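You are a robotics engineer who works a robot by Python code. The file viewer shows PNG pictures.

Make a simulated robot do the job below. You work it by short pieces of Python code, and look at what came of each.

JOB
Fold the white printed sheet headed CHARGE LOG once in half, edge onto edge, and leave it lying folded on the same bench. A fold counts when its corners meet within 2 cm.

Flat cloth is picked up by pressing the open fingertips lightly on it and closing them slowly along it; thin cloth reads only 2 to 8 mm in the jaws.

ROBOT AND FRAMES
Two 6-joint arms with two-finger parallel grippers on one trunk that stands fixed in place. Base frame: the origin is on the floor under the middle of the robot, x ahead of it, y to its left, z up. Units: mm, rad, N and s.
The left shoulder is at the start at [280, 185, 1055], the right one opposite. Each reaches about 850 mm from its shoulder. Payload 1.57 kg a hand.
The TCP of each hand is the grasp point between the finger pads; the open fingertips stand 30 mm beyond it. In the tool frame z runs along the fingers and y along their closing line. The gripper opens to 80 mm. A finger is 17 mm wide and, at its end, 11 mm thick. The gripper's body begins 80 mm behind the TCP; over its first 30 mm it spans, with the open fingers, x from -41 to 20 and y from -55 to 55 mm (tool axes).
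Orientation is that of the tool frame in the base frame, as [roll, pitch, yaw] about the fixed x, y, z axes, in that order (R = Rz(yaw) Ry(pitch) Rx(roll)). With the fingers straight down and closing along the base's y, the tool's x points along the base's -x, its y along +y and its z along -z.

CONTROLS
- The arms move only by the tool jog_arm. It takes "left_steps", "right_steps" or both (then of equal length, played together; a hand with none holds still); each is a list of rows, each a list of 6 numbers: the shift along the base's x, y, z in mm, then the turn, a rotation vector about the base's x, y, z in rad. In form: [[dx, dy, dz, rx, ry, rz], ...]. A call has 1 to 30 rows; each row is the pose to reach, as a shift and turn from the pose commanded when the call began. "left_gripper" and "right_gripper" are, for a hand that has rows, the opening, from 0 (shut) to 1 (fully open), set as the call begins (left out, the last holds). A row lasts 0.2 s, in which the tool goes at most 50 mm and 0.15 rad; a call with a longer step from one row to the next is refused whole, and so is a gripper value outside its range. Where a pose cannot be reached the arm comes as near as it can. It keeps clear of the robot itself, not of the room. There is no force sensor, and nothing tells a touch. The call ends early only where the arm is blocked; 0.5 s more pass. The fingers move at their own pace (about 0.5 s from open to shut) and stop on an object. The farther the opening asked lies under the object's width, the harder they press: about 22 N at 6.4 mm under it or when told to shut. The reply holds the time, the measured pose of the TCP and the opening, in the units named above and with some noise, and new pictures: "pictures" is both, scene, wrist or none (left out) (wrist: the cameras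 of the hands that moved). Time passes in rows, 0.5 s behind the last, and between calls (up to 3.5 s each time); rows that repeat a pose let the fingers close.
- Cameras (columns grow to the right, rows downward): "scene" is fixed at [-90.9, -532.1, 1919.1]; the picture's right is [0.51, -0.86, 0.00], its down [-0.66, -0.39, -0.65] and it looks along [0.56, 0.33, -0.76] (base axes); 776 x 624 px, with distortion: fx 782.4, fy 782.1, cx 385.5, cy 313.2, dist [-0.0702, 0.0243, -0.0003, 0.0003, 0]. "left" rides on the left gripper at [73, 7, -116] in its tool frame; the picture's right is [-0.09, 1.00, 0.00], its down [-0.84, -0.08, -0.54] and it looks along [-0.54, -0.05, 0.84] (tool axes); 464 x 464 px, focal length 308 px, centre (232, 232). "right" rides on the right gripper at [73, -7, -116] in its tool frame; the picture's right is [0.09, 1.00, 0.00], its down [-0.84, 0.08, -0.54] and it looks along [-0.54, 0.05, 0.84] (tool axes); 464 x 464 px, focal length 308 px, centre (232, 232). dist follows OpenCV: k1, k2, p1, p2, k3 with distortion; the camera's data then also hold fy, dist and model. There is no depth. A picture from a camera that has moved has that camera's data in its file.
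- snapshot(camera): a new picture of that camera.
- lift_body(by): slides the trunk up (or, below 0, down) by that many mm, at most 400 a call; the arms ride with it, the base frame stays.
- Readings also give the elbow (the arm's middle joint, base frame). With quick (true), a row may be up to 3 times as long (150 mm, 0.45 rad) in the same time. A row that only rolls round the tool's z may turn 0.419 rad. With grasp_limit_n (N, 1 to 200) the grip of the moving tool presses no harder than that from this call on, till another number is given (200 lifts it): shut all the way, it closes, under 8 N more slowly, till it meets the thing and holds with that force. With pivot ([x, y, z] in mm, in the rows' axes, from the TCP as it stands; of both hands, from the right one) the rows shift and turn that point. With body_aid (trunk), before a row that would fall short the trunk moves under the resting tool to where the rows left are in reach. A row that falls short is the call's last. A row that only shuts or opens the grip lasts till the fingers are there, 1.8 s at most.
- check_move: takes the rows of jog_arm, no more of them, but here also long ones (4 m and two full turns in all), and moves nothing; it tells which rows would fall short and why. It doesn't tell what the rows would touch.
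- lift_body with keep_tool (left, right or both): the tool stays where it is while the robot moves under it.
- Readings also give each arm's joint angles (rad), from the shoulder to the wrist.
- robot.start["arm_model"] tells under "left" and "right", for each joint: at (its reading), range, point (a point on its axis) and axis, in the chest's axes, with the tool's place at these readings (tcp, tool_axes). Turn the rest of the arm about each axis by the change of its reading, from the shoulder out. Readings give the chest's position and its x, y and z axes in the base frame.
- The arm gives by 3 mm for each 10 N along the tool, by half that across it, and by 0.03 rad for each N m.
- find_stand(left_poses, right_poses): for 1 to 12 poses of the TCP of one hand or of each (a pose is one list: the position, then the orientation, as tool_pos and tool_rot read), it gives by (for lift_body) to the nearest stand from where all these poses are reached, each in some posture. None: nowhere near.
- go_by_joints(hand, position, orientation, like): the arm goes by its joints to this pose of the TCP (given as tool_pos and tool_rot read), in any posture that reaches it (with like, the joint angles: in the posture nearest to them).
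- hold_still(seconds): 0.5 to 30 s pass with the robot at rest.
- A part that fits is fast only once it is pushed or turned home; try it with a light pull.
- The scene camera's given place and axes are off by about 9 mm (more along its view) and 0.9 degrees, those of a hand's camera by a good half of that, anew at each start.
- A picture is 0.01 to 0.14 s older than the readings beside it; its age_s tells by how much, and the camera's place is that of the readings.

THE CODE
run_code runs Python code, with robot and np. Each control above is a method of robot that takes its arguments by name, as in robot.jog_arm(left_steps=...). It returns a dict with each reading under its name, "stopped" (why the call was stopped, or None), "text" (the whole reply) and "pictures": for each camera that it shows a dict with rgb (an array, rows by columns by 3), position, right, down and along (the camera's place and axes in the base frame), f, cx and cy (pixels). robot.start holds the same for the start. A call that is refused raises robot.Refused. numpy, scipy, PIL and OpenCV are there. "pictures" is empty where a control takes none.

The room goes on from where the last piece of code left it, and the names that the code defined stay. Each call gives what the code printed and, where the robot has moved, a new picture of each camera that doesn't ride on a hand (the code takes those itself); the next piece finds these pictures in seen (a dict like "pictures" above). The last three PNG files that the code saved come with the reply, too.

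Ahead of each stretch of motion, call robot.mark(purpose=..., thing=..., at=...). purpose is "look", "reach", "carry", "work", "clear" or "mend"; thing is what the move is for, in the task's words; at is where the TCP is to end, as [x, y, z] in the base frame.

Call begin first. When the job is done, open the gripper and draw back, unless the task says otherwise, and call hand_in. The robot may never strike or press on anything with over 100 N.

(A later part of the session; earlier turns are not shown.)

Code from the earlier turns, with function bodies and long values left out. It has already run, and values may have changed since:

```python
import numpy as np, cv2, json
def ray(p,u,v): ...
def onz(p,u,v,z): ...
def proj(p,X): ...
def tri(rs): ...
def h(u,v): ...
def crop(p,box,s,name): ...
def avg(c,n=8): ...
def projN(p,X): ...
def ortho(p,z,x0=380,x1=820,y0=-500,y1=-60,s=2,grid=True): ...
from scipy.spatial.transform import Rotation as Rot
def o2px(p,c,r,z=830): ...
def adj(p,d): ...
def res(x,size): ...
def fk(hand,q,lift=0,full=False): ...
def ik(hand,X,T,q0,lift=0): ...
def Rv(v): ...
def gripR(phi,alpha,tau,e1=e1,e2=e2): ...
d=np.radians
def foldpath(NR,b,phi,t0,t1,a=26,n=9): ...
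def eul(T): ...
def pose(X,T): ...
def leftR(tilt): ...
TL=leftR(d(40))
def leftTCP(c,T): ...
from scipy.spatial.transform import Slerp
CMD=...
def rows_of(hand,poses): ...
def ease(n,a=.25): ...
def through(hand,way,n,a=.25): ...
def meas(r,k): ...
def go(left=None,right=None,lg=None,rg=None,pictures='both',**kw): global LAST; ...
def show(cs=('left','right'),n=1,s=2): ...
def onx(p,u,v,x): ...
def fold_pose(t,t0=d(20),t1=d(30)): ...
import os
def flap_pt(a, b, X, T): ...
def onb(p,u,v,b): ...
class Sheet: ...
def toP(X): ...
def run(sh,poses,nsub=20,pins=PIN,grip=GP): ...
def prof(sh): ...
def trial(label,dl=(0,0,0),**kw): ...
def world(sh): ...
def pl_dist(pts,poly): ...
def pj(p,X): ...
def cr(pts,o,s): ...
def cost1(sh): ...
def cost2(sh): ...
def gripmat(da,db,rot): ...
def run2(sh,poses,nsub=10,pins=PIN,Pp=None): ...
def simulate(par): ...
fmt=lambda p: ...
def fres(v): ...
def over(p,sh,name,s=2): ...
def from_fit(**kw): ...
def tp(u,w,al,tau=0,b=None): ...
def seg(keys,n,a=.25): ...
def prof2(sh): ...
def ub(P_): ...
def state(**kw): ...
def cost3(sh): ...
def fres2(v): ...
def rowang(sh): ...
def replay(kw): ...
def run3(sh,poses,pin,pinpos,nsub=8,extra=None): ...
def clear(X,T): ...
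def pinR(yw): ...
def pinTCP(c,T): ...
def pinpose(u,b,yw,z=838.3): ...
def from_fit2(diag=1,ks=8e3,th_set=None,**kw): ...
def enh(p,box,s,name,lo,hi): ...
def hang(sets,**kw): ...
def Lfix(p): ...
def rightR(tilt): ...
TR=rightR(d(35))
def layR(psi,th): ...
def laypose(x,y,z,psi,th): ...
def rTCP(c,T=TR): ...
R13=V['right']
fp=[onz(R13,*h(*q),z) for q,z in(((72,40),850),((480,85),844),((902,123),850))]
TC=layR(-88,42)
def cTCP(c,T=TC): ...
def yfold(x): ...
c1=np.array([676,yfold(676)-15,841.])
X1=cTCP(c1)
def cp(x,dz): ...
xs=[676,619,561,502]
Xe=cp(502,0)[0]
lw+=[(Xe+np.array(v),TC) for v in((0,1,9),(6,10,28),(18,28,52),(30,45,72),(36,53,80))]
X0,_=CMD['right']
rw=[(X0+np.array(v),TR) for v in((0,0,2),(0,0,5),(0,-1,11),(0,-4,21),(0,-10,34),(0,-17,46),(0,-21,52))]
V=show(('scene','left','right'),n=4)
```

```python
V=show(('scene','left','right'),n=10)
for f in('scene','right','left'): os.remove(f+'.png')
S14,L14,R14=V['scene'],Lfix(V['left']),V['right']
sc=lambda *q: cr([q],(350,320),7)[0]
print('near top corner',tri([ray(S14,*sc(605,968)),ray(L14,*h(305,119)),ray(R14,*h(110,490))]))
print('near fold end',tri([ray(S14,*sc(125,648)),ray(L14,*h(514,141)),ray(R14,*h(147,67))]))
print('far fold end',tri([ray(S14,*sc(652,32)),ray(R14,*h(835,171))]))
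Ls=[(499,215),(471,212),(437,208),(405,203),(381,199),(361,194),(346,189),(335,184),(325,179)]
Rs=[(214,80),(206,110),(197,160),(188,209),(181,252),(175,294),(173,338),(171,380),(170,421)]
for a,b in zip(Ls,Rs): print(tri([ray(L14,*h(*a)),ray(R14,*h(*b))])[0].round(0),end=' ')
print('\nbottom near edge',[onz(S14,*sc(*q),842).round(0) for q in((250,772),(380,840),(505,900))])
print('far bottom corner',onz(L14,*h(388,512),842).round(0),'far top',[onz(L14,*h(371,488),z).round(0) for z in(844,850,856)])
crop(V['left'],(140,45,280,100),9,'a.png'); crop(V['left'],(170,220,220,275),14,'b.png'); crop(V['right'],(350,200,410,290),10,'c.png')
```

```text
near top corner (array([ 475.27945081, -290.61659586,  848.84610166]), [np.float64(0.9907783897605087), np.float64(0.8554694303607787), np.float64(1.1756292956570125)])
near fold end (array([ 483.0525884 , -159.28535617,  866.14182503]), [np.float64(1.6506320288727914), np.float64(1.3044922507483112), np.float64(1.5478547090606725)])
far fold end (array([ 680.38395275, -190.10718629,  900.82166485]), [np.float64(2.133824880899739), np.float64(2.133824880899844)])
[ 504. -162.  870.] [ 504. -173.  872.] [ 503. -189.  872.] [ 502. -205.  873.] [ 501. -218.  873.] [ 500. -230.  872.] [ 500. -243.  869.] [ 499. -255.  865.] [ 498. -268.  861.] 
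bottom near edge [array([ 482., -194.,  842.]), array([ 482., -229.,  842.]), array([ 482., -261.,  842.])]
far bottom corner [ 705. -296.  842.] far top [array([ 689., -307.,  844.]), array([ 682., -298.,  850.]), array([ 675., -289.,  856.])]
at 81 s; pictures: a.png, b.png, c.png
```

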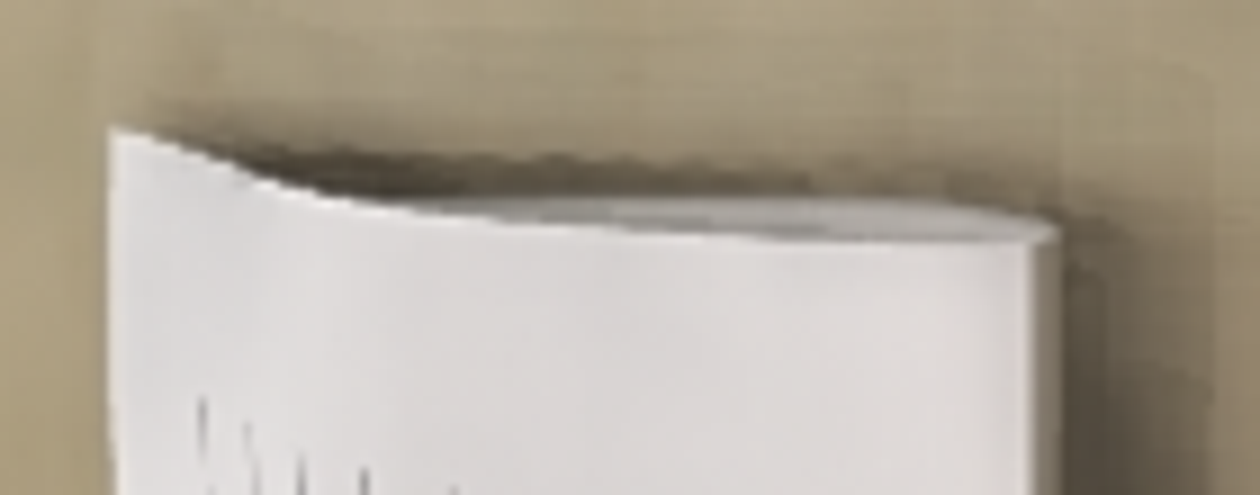

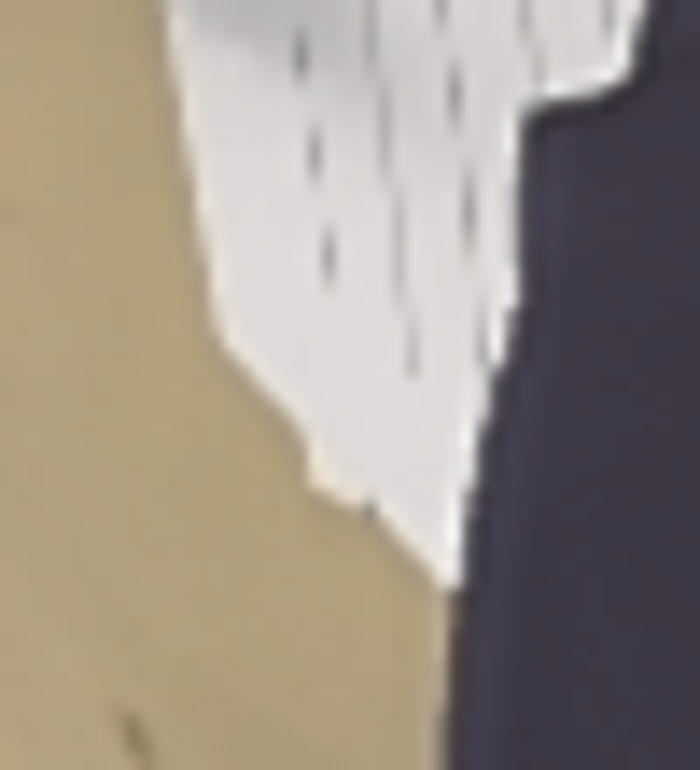

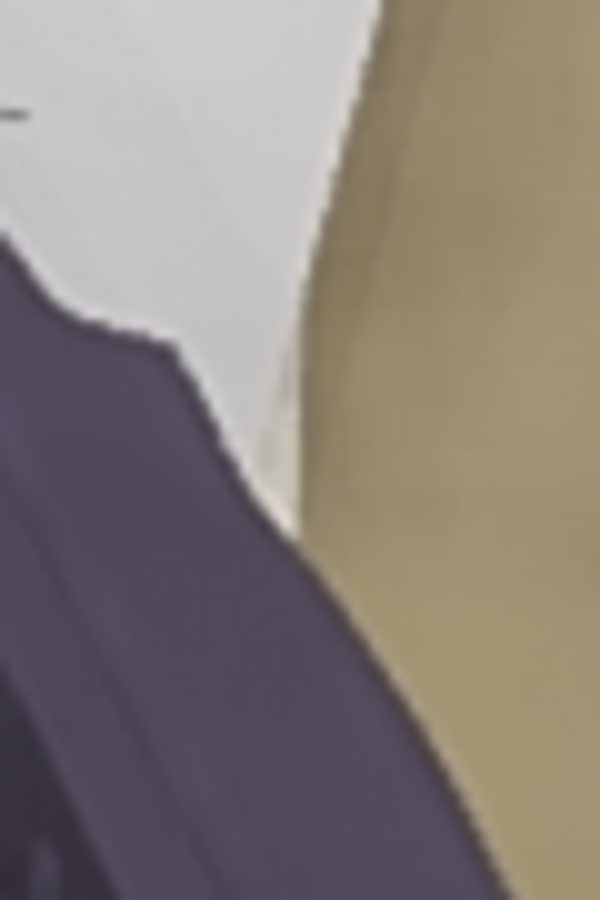

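```python
rw=through('right',[(np.array([590,-385,965.]),TR)],7,a=.35)
lw=through('left',[(CMD['left'][0]+[15,10,15],TC)],7,a=.35)
robot.mark(purpose='clear',thing='white printed sheet headed CHARGE LOG',at=[float(v) for v in rw[-1][0]])
r=go(left=lw,right=rw,lg=1.0,pictures='none')
V=show(('scene','left','right'),n=8); os.remove('scene.png'); crop(V['scene'],(350,320,520,470),7,'a.png')
```

```text
left t 83.2 [551.1 -94.2 962.5] err [-1.9  0.1 -1.1] [0.001 0.002 0.003] open 79.8 [-0.442, 0.265, 0.0, 2.337, 1.351, 0.667, -0.721]
right t 83.2 [ 589.3 -385.4  965. ] err [-0.7 -0.4  0. ] [ 0.001 -0.    -0.   ] open 79.8 [0.817, 0.572, 0.0, 1.707, 0.415, 1.356, 0.56]
at 83 s; pictures: scene, left.png, right.png, a.png
```

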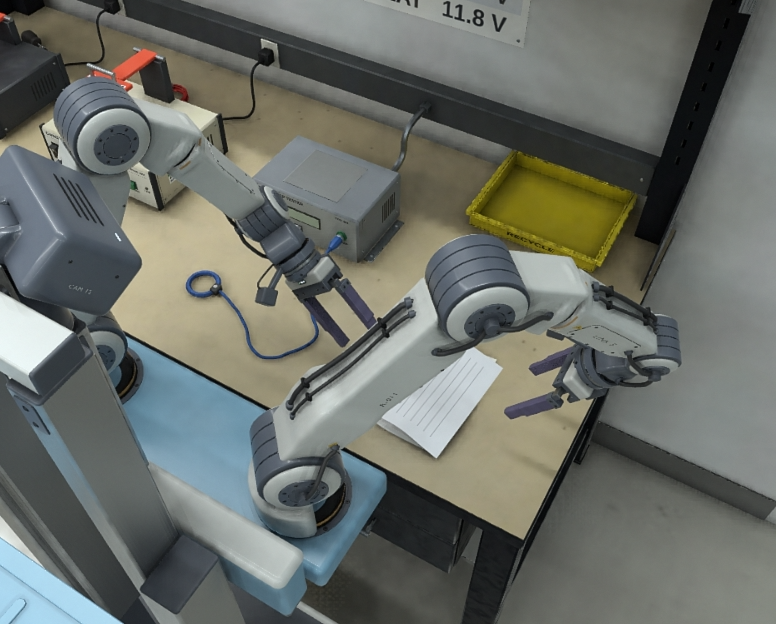

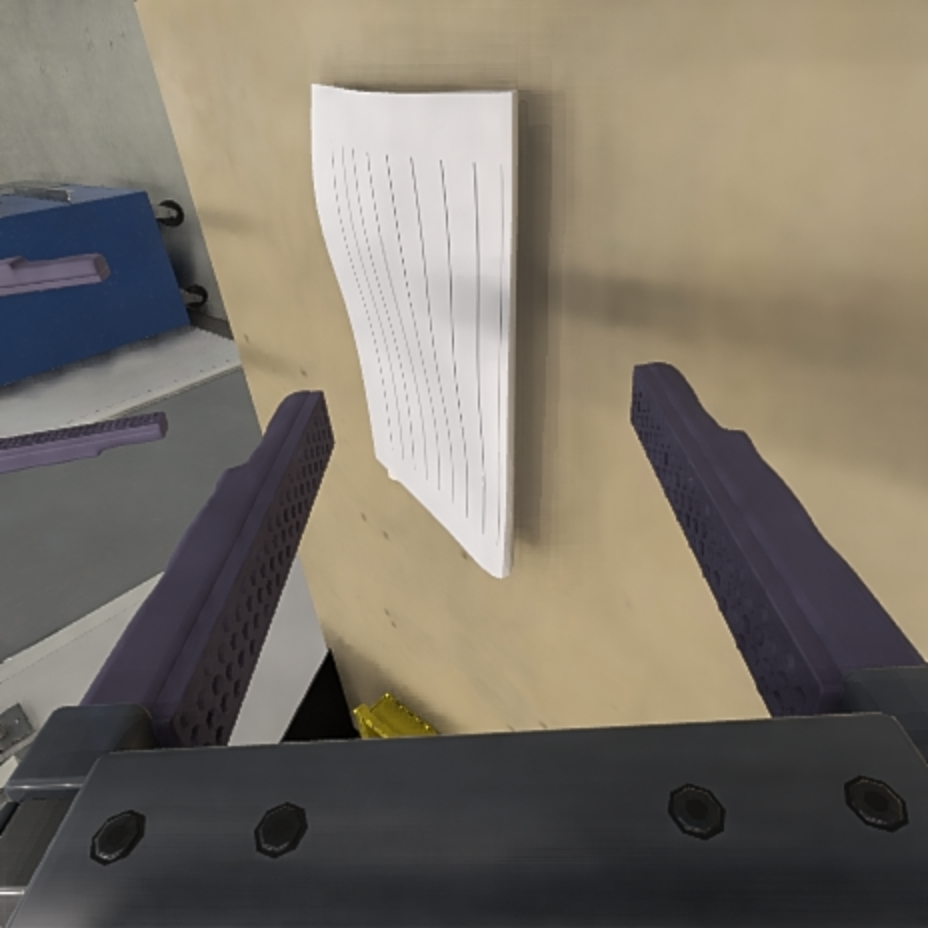

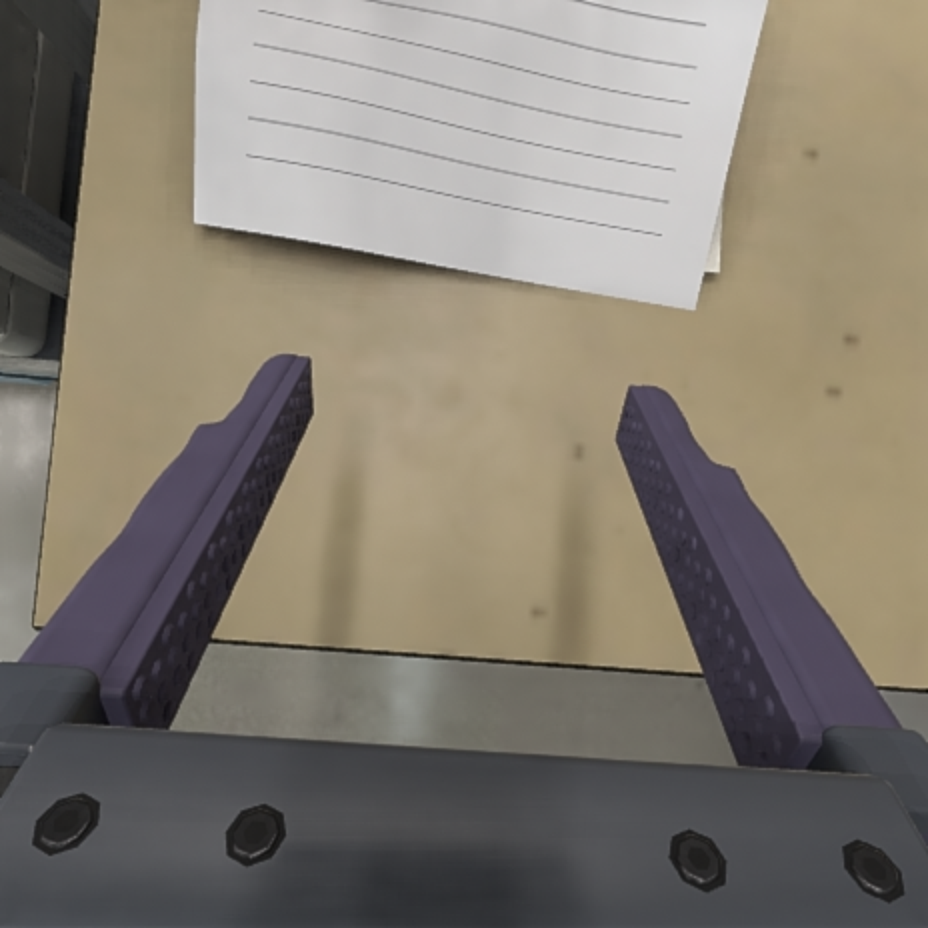

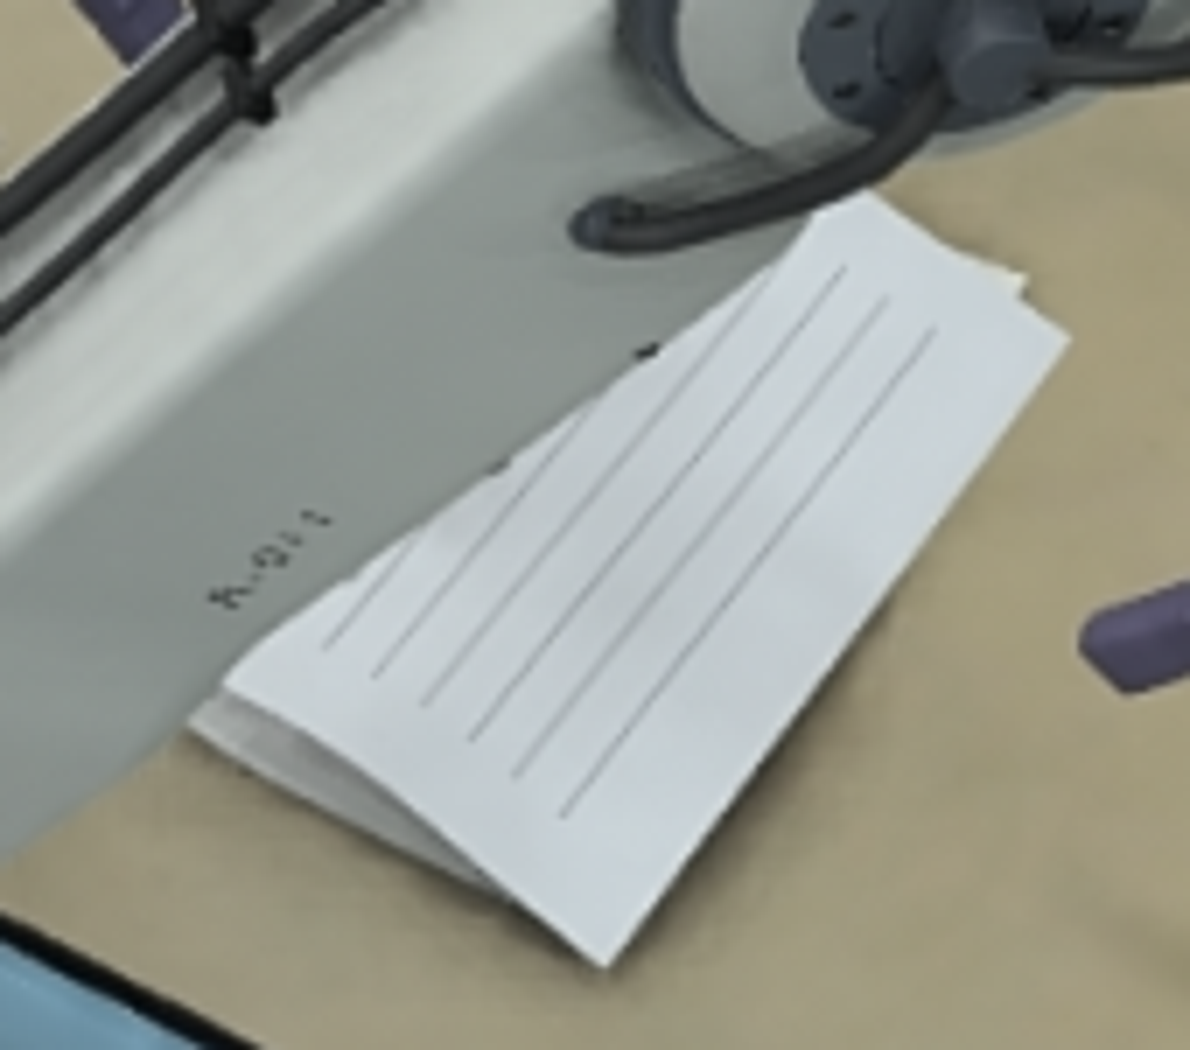

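```python
S15,L15,R15=V['scene'],Lfix(V['left']),V['right']
ft=tri([ray(S15,*sc(1072,339)),ray(L15,*h(375,454)),ray(R15,*h(696,310))]); fb=tri([ray(S15,*sc(1029,277)),ray(L15,*h(390,477)),ray(R15,*h(720,272))])
print('far top',ft[0].round(1),np.round(ft[1],1),'far bottom',fb[0].round(1),np.round(fb[1],1),'gap',(ft[0]-fb[0]).round(1),np.linalg.norm(ft[0]-fb[0]))
nt=tri([ray(S15,*sc(605,968)),ray(L15,*h(312,84)),ray(R15,*h(194,223))]); print('near top',nt[0].round(1),np.round(nt[1],1))
print('far fold end',tri([ray(L15,*h(504,577)),ray(R14,*h(835,171))]),'near fold',tri([ray(L15,*h(516,90)),ray(R14,*h(147,67))]))
Lf=[(498,545),(484,534),(468,518),(453,502),(439,490),(427,480),(415,470),(403,459),(391,449)]
Rf=[(767,165),(760,202),(745,255),(733,304),(723,345),(714,384),(705,423)]
print([tri([ray(L15,*h(*a)),ray(R14,*h(*b))])[0].round(0) for a,b in zip(Lf,Rf)])
crop(V['right'],(330,90,380,170),12,'a.png'); crop(V['left'],(175,210,270,300),10,'b.png')
```

```text
far top [ 688.2 -306.2  842.4] [1.6 1.1 1.6] far bottom [ 697.3 -289.6  845.8] [1.4 0.3 1.2] gap [ -9.2 -16.6  -3.4] 19.233561607863038
near top [ 475.4 -291.   847.5] [1.5 0.7 1.7]
far fold end (array([ 700.15540399, -172.19744133,  872.77273735]), [np.float64(0.35313708547414036), np.float64(0.3531370854741433)]) near fold (array([ 482.57227142, -157.85898802,  866.10255223]), [np.float64(1.0879177870259396), np.float64(1.0879177870258658)])
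[array([ 678., -173.,  874.]), array([ 677., -184.,  872.]), array([ 676., -199.,  867.]), array([ 675., -214.,  863.]), array([ 674., -227.,  860.]), array([ 673., -240.,  857.]), array([ 673., -253.,  854.])]
at 83 s; pictures: a.png, b.png
```

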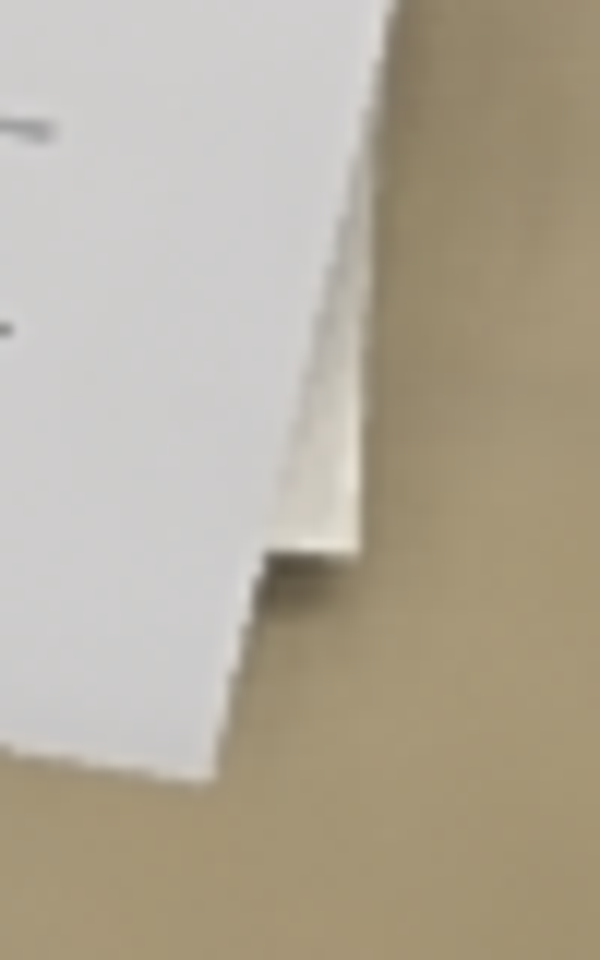

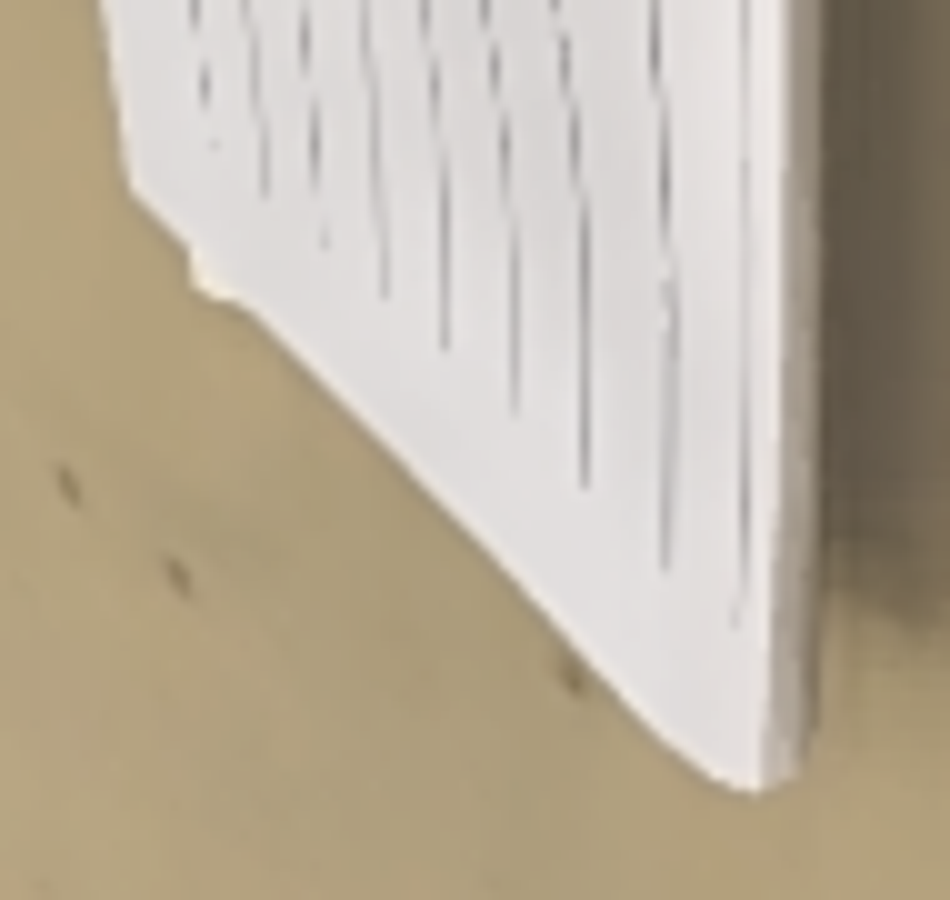

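```python
TLp=Rv([0,0,d(-1.8)])@TL; TRp=Rv([0,0,d(-3.7)])@TR
def lp_(y,z): return (leftTCP(np.array([531,y,z]),TLp),TLp)
def rp_(y,z): return (rTCP([650,y,z],TRp),TRp)
Tm=Slerp([0,1],Rot.from_matrix([CMD['left'][1],TLp]))(.6).as_matrix()
lw=through('left',[(np.array([538,-122,945.]),Tm),lp_(-174,886)],15,a=.2)
rw=through('right',[(np.array([625,-270,945.]),TRp),rp_(-183,886)],15,a=.3)
for dy,z in((-8,875),(-6,864),(-3,854),(-1,846),(0,841),(0,838.5),(0,837)):
    lw.append(lp_(-167+dy,z)); rw.append(rp_(-175+dy,z-1.3))
print(max((Rot.from_matrix(b[1]@a[1].T)).magnitude() for a,b in zip(lw,lw[1:])))
ck=robot.check_move(left_steps=rows_of('left',lw),right_steps=rows_of('right',rw))['text']; print(ck)
if ck.startswith('every'):
    robot.mark(purpose='work',thing='white printed sheet headed CHARGE LOG',at=[float(v) for v in rw[-1][0]])
    r=go(left=lw,right=rw,lg=50/80,rg=50/80,pictures='none')
    V=show(('left','right'),n=3)
```

```text
0.12210644193338546
every row is in reach
left t 87.9 [ 530.  -152.9  870. ] err [-1.8  1.4  4.6] [-0.008  0.    -0.001] open 49.7 [-0.637, 0.581, 0.0, 2.281, 1.801, 0.597, 0.424]
right t 87.9 [ 648.9 -185.5  869.5] err [-0.4 -0.3  4.4] [ 0.004 -0.001 -0.003] open 50.1 [0.344, 0.632, 0.0, 2.051, 0.833, 0.846, 0.606]
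at 88 s; pictures: scene, left.png, right.png
```

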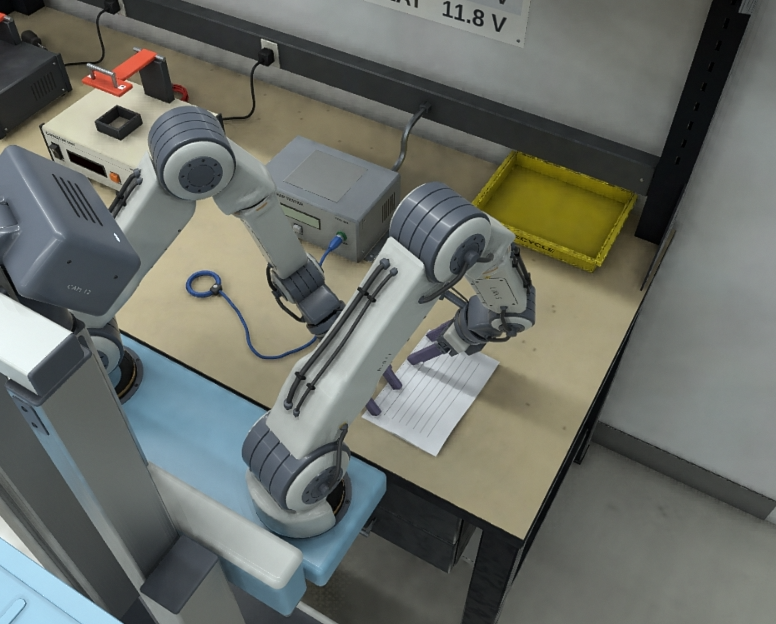

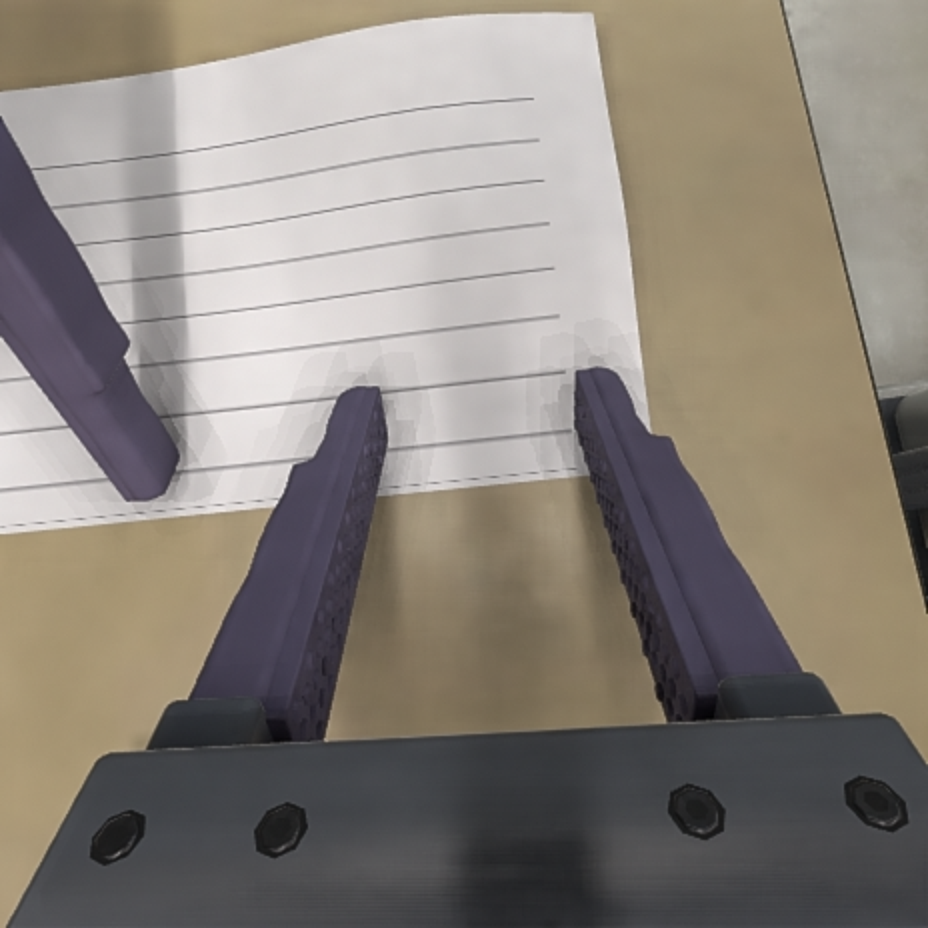

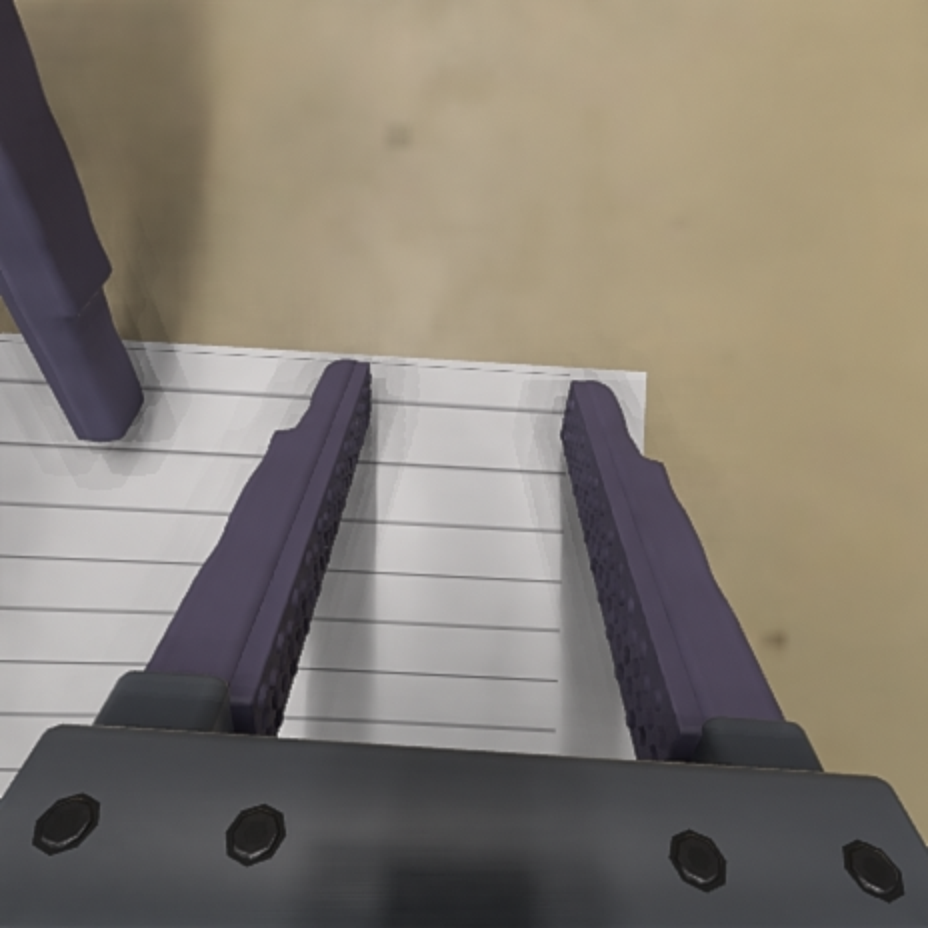

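```python
robot.hold_still(seconds=25)
lw=[lp_(-167+dy,z) for dy,z in((0,839),(0,842),(0,846),(0,852),(0,860),(1,870),(4,884),(12,902),(24,922),(34,938),(38,944))]
rw=[rp_(-175-dy,z-1.3) for dy,z in((0,839),(0,842),(0,846),(0,852),(0,860),(1,870),(6,884),(22,902),(50,920),(76,932),(88,936))]
robot.mark(purpose='clear',thing='white printed sheet headed CHARGE LOG',at=[float(v) for v in rw[-1][0]])
r=go(left=lw,right=rw,lg=None,rg=None,pictures='none')
V=show(('scene','left','right'),n=6); os.remove('scene.png'); crop(V['scene'],(350,320,520,470),7,'a.png')
```

```text
left t 115.6 [ 529.8 -114.6  973.7] err [-2.   1.7  1.3] [-0.003 -0.    -0.002] open 49.9 [-0.539, 0.232, 0.0, 2.316, 1.26, 0.646, 0.972]
right t 115.6 [ 650.7 -273.7  965.3] err [ 1.4 -0.5  1.2] [-0.001  0.002  0.   ] open 49.8 [0.541, 0.499, 0.0, 1.841, 0.585, 1.182, 0.764]
at 116 s; pictures: scene, left.png, right.png, a.png
```

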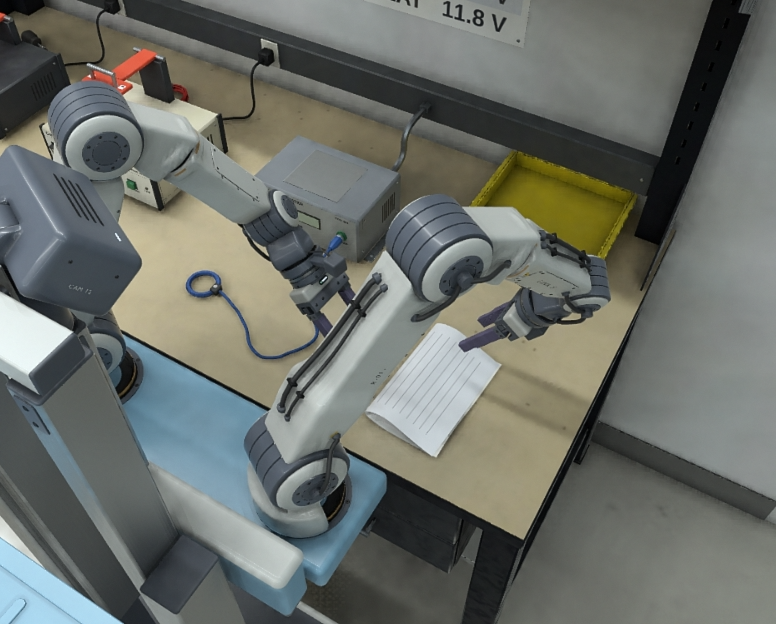

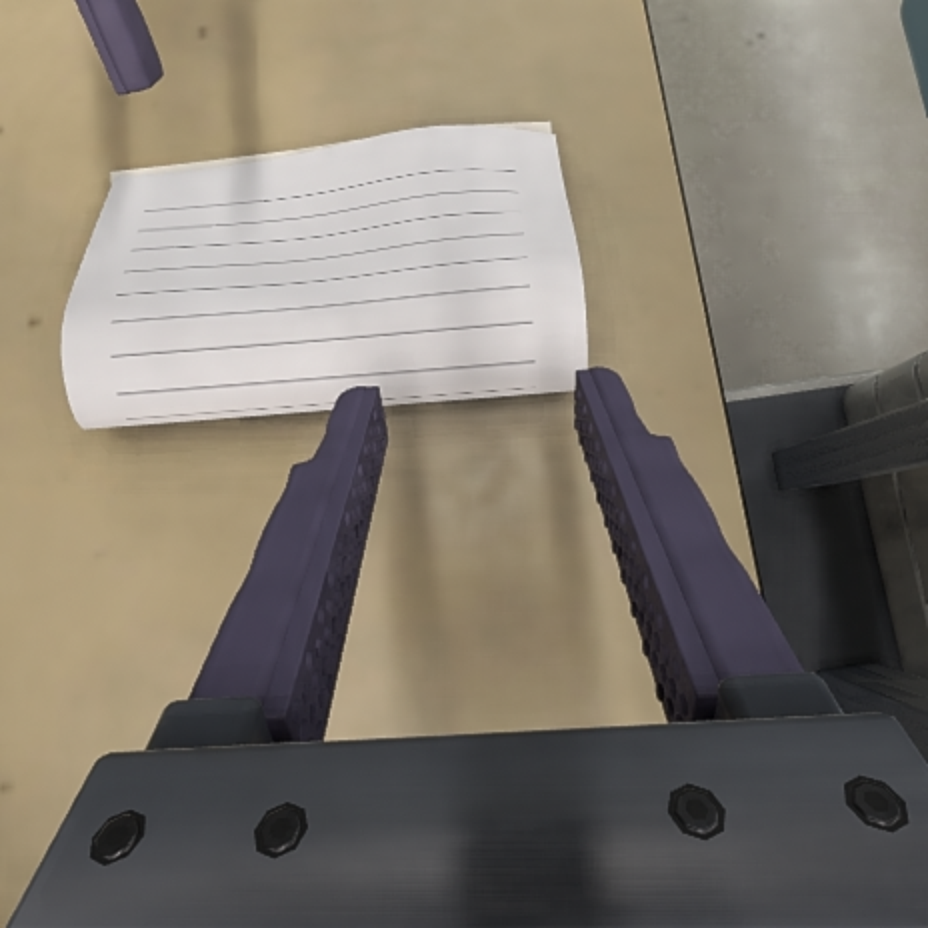

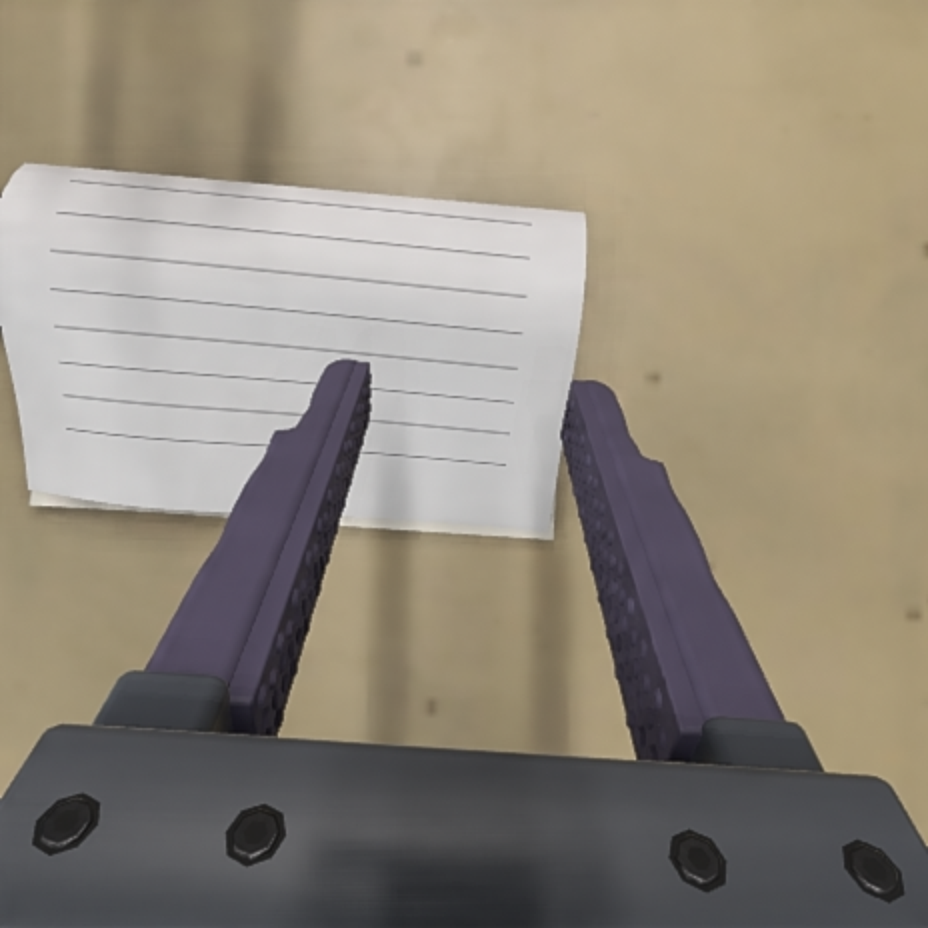

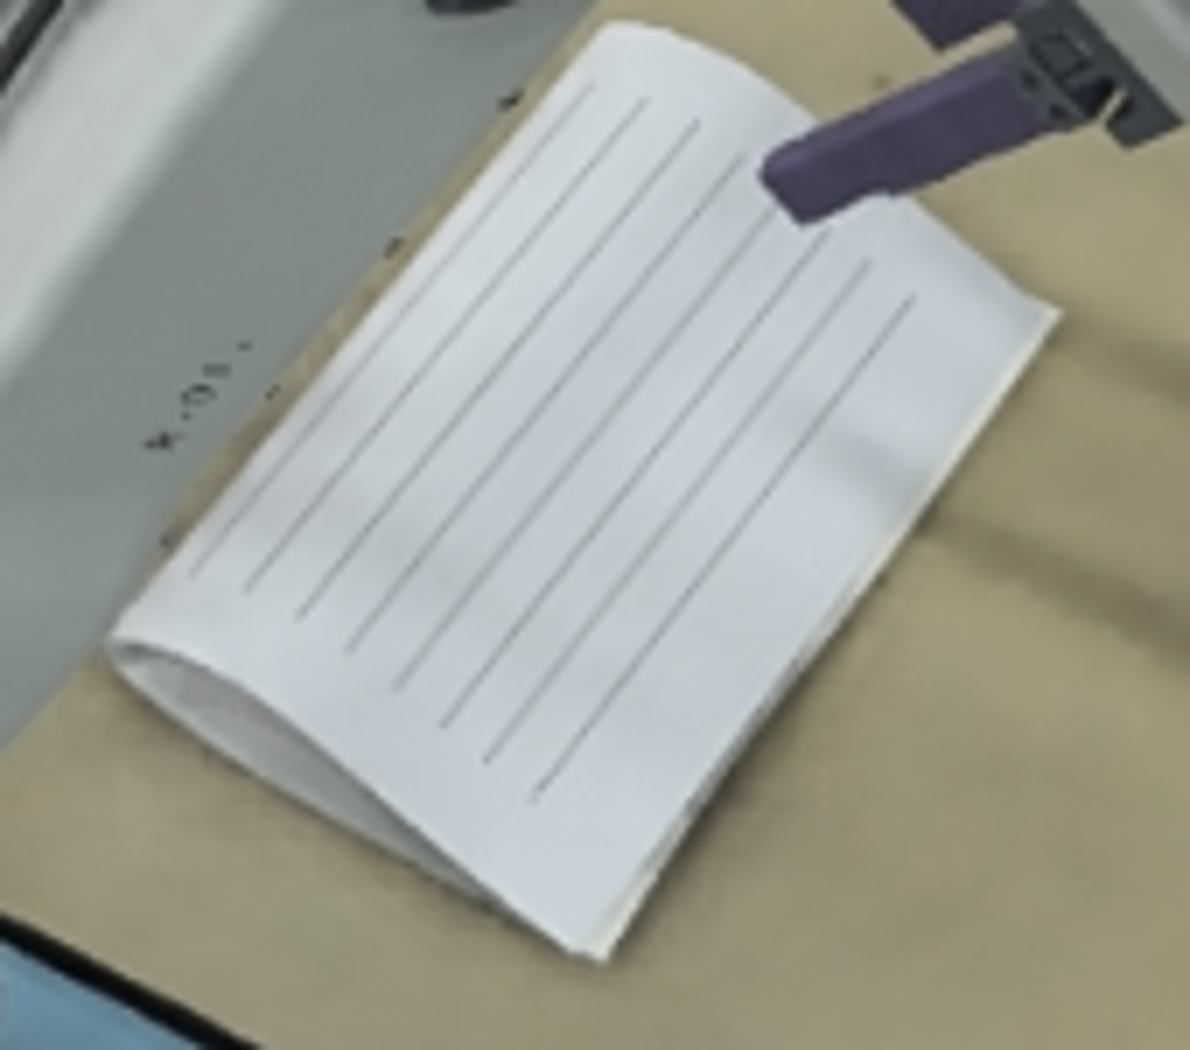

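```python
S16,L16,R16=V['scene'],Lfix(V['left']),V['right']
nt=tri([ray(S16,*sc(573,950)),ray(L16,*h(555,134)),ray(R16,*h(29,489))]); nb=tri([ray(S16,*sc(606,964)),ray(L16,*h(550,122)),ray(R16,*h(30,505))])
print('near top',nt[0].round(1),'bottom',nb[0].round(1),'gap',np.linalg.norm(nt[0]-nb[0]).round(1))
La_=[(535,387),(535,361),(532,322),(529,286),(526,257),(523,233)]; Ra_=[(70,181),(57,212),(50,250),(50,289),(55,326),(60,362)]
print([tri([ray(L16,*h(*a)),ray(R16,*h(*b))])[0].round(0) for a,b in zip(La_,Ra_)])
lw=through('left',[(CMD['left'][0]+[15,15,45],TLp)],6,a=.4)
rw=through('right',[(CMD['right'][0]+[-35,-25,50],TRp)],6,a=.4)
robot.mark(purpose='clear',thing='white printed sheet headed CHARGE LOG',at=[float(v) for v in rw[-1][0]])
r=go(left=lw,right=rw,lg=1.0,rg=1.0,pictures='none')
Va=show(('scene','left','right'),n=6)
robot.hold_still(seconds=6)
V=show(('scene','left','right'),n=6); os.remove('scene.png'); crop(V['scene'],(350,320,520,470),7,'a.png')
for c in V:
    df=np.abs(V[c]['rgb'].astype(int)-Va[c]['rgb'].astype(int)).max(2); print(c,'changed px',(df>30).sum())
```

```text
near top [ 477.5 -281.1  842.9] bottom [ 478.4 -288.2  842.3] gap 7.2
[array([ 503., -161.,  859.]), array([ 500., -173.,  860.]), array([ 499., -189.,  862.]), array([ 499., -204.,  862.]), array([ 498., -218.,  858.]), array([ 497., -231.,  854.])]
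left t 117.3 [ 544.5 -100.6 1016.3] err [-2.3  0.7 -1.1] [-0.003 -0.002 -0.001] open 80.0 [-0.475, 0.141, 0.0, 2.236, 1.042, 0.752, 1.189]
right t 117.3 [ 614.1 -299.3 1014.2] err [-0.2 -1.1  0.1] [-0.001  0.002  0.   ] open 79.9 [0.642, 0.372, 0.0, 1.85, 0.52, 1.319, 0.761]
scene changed px 491
left changed px 28
right changed px 490
at 123 s; pictures: scene, left.png, right.png, a.png
```

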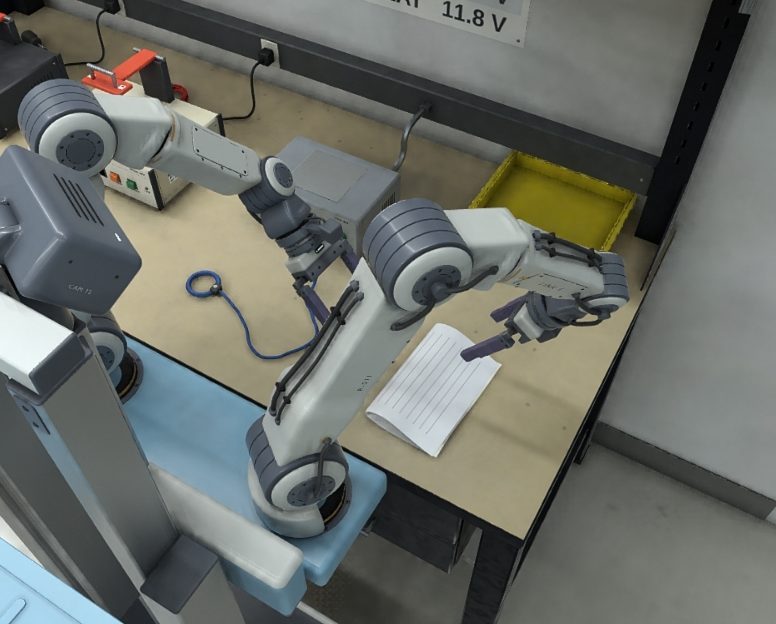

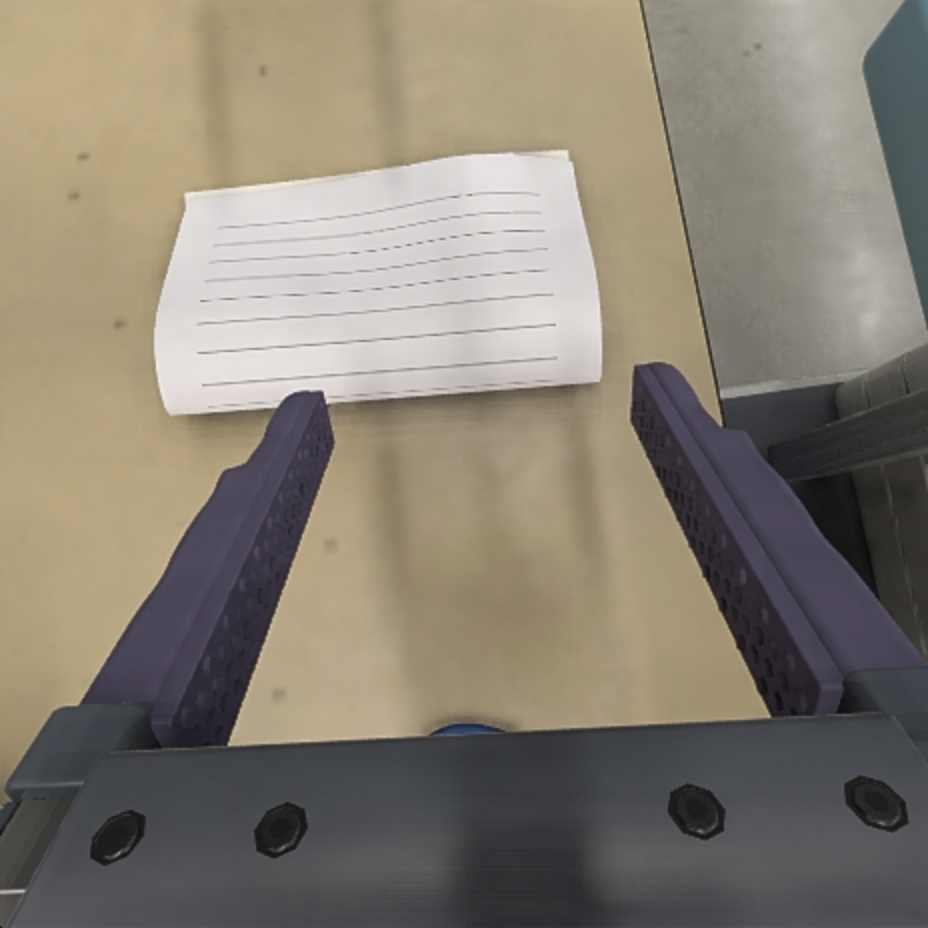

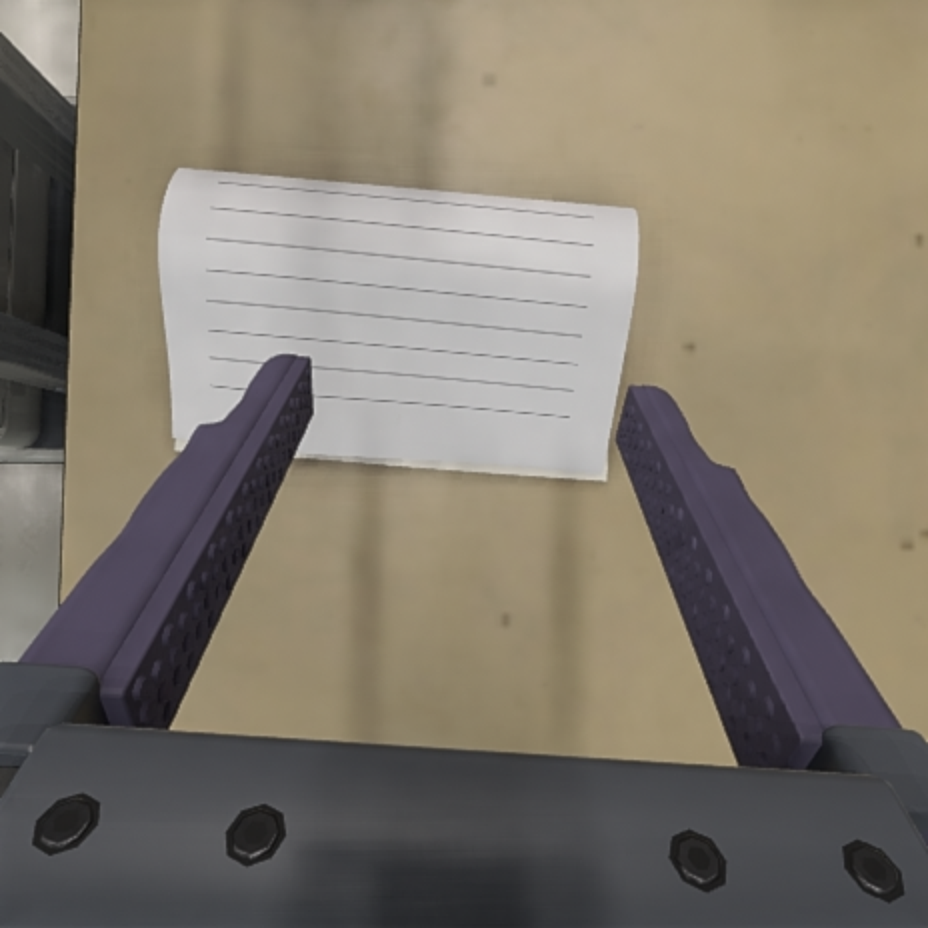

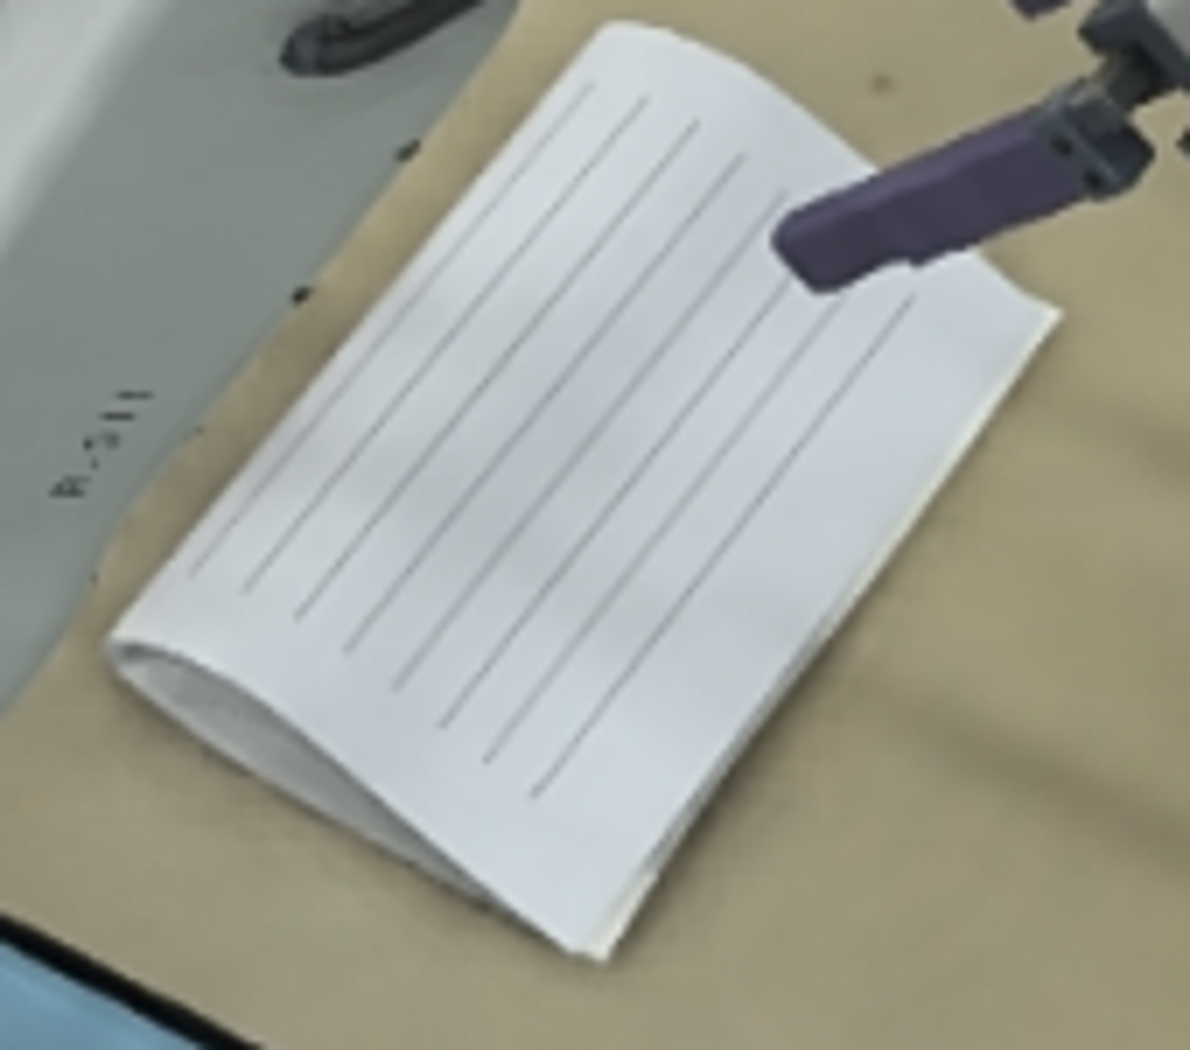

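Request:
hand_in()

```text
Handed in.
```

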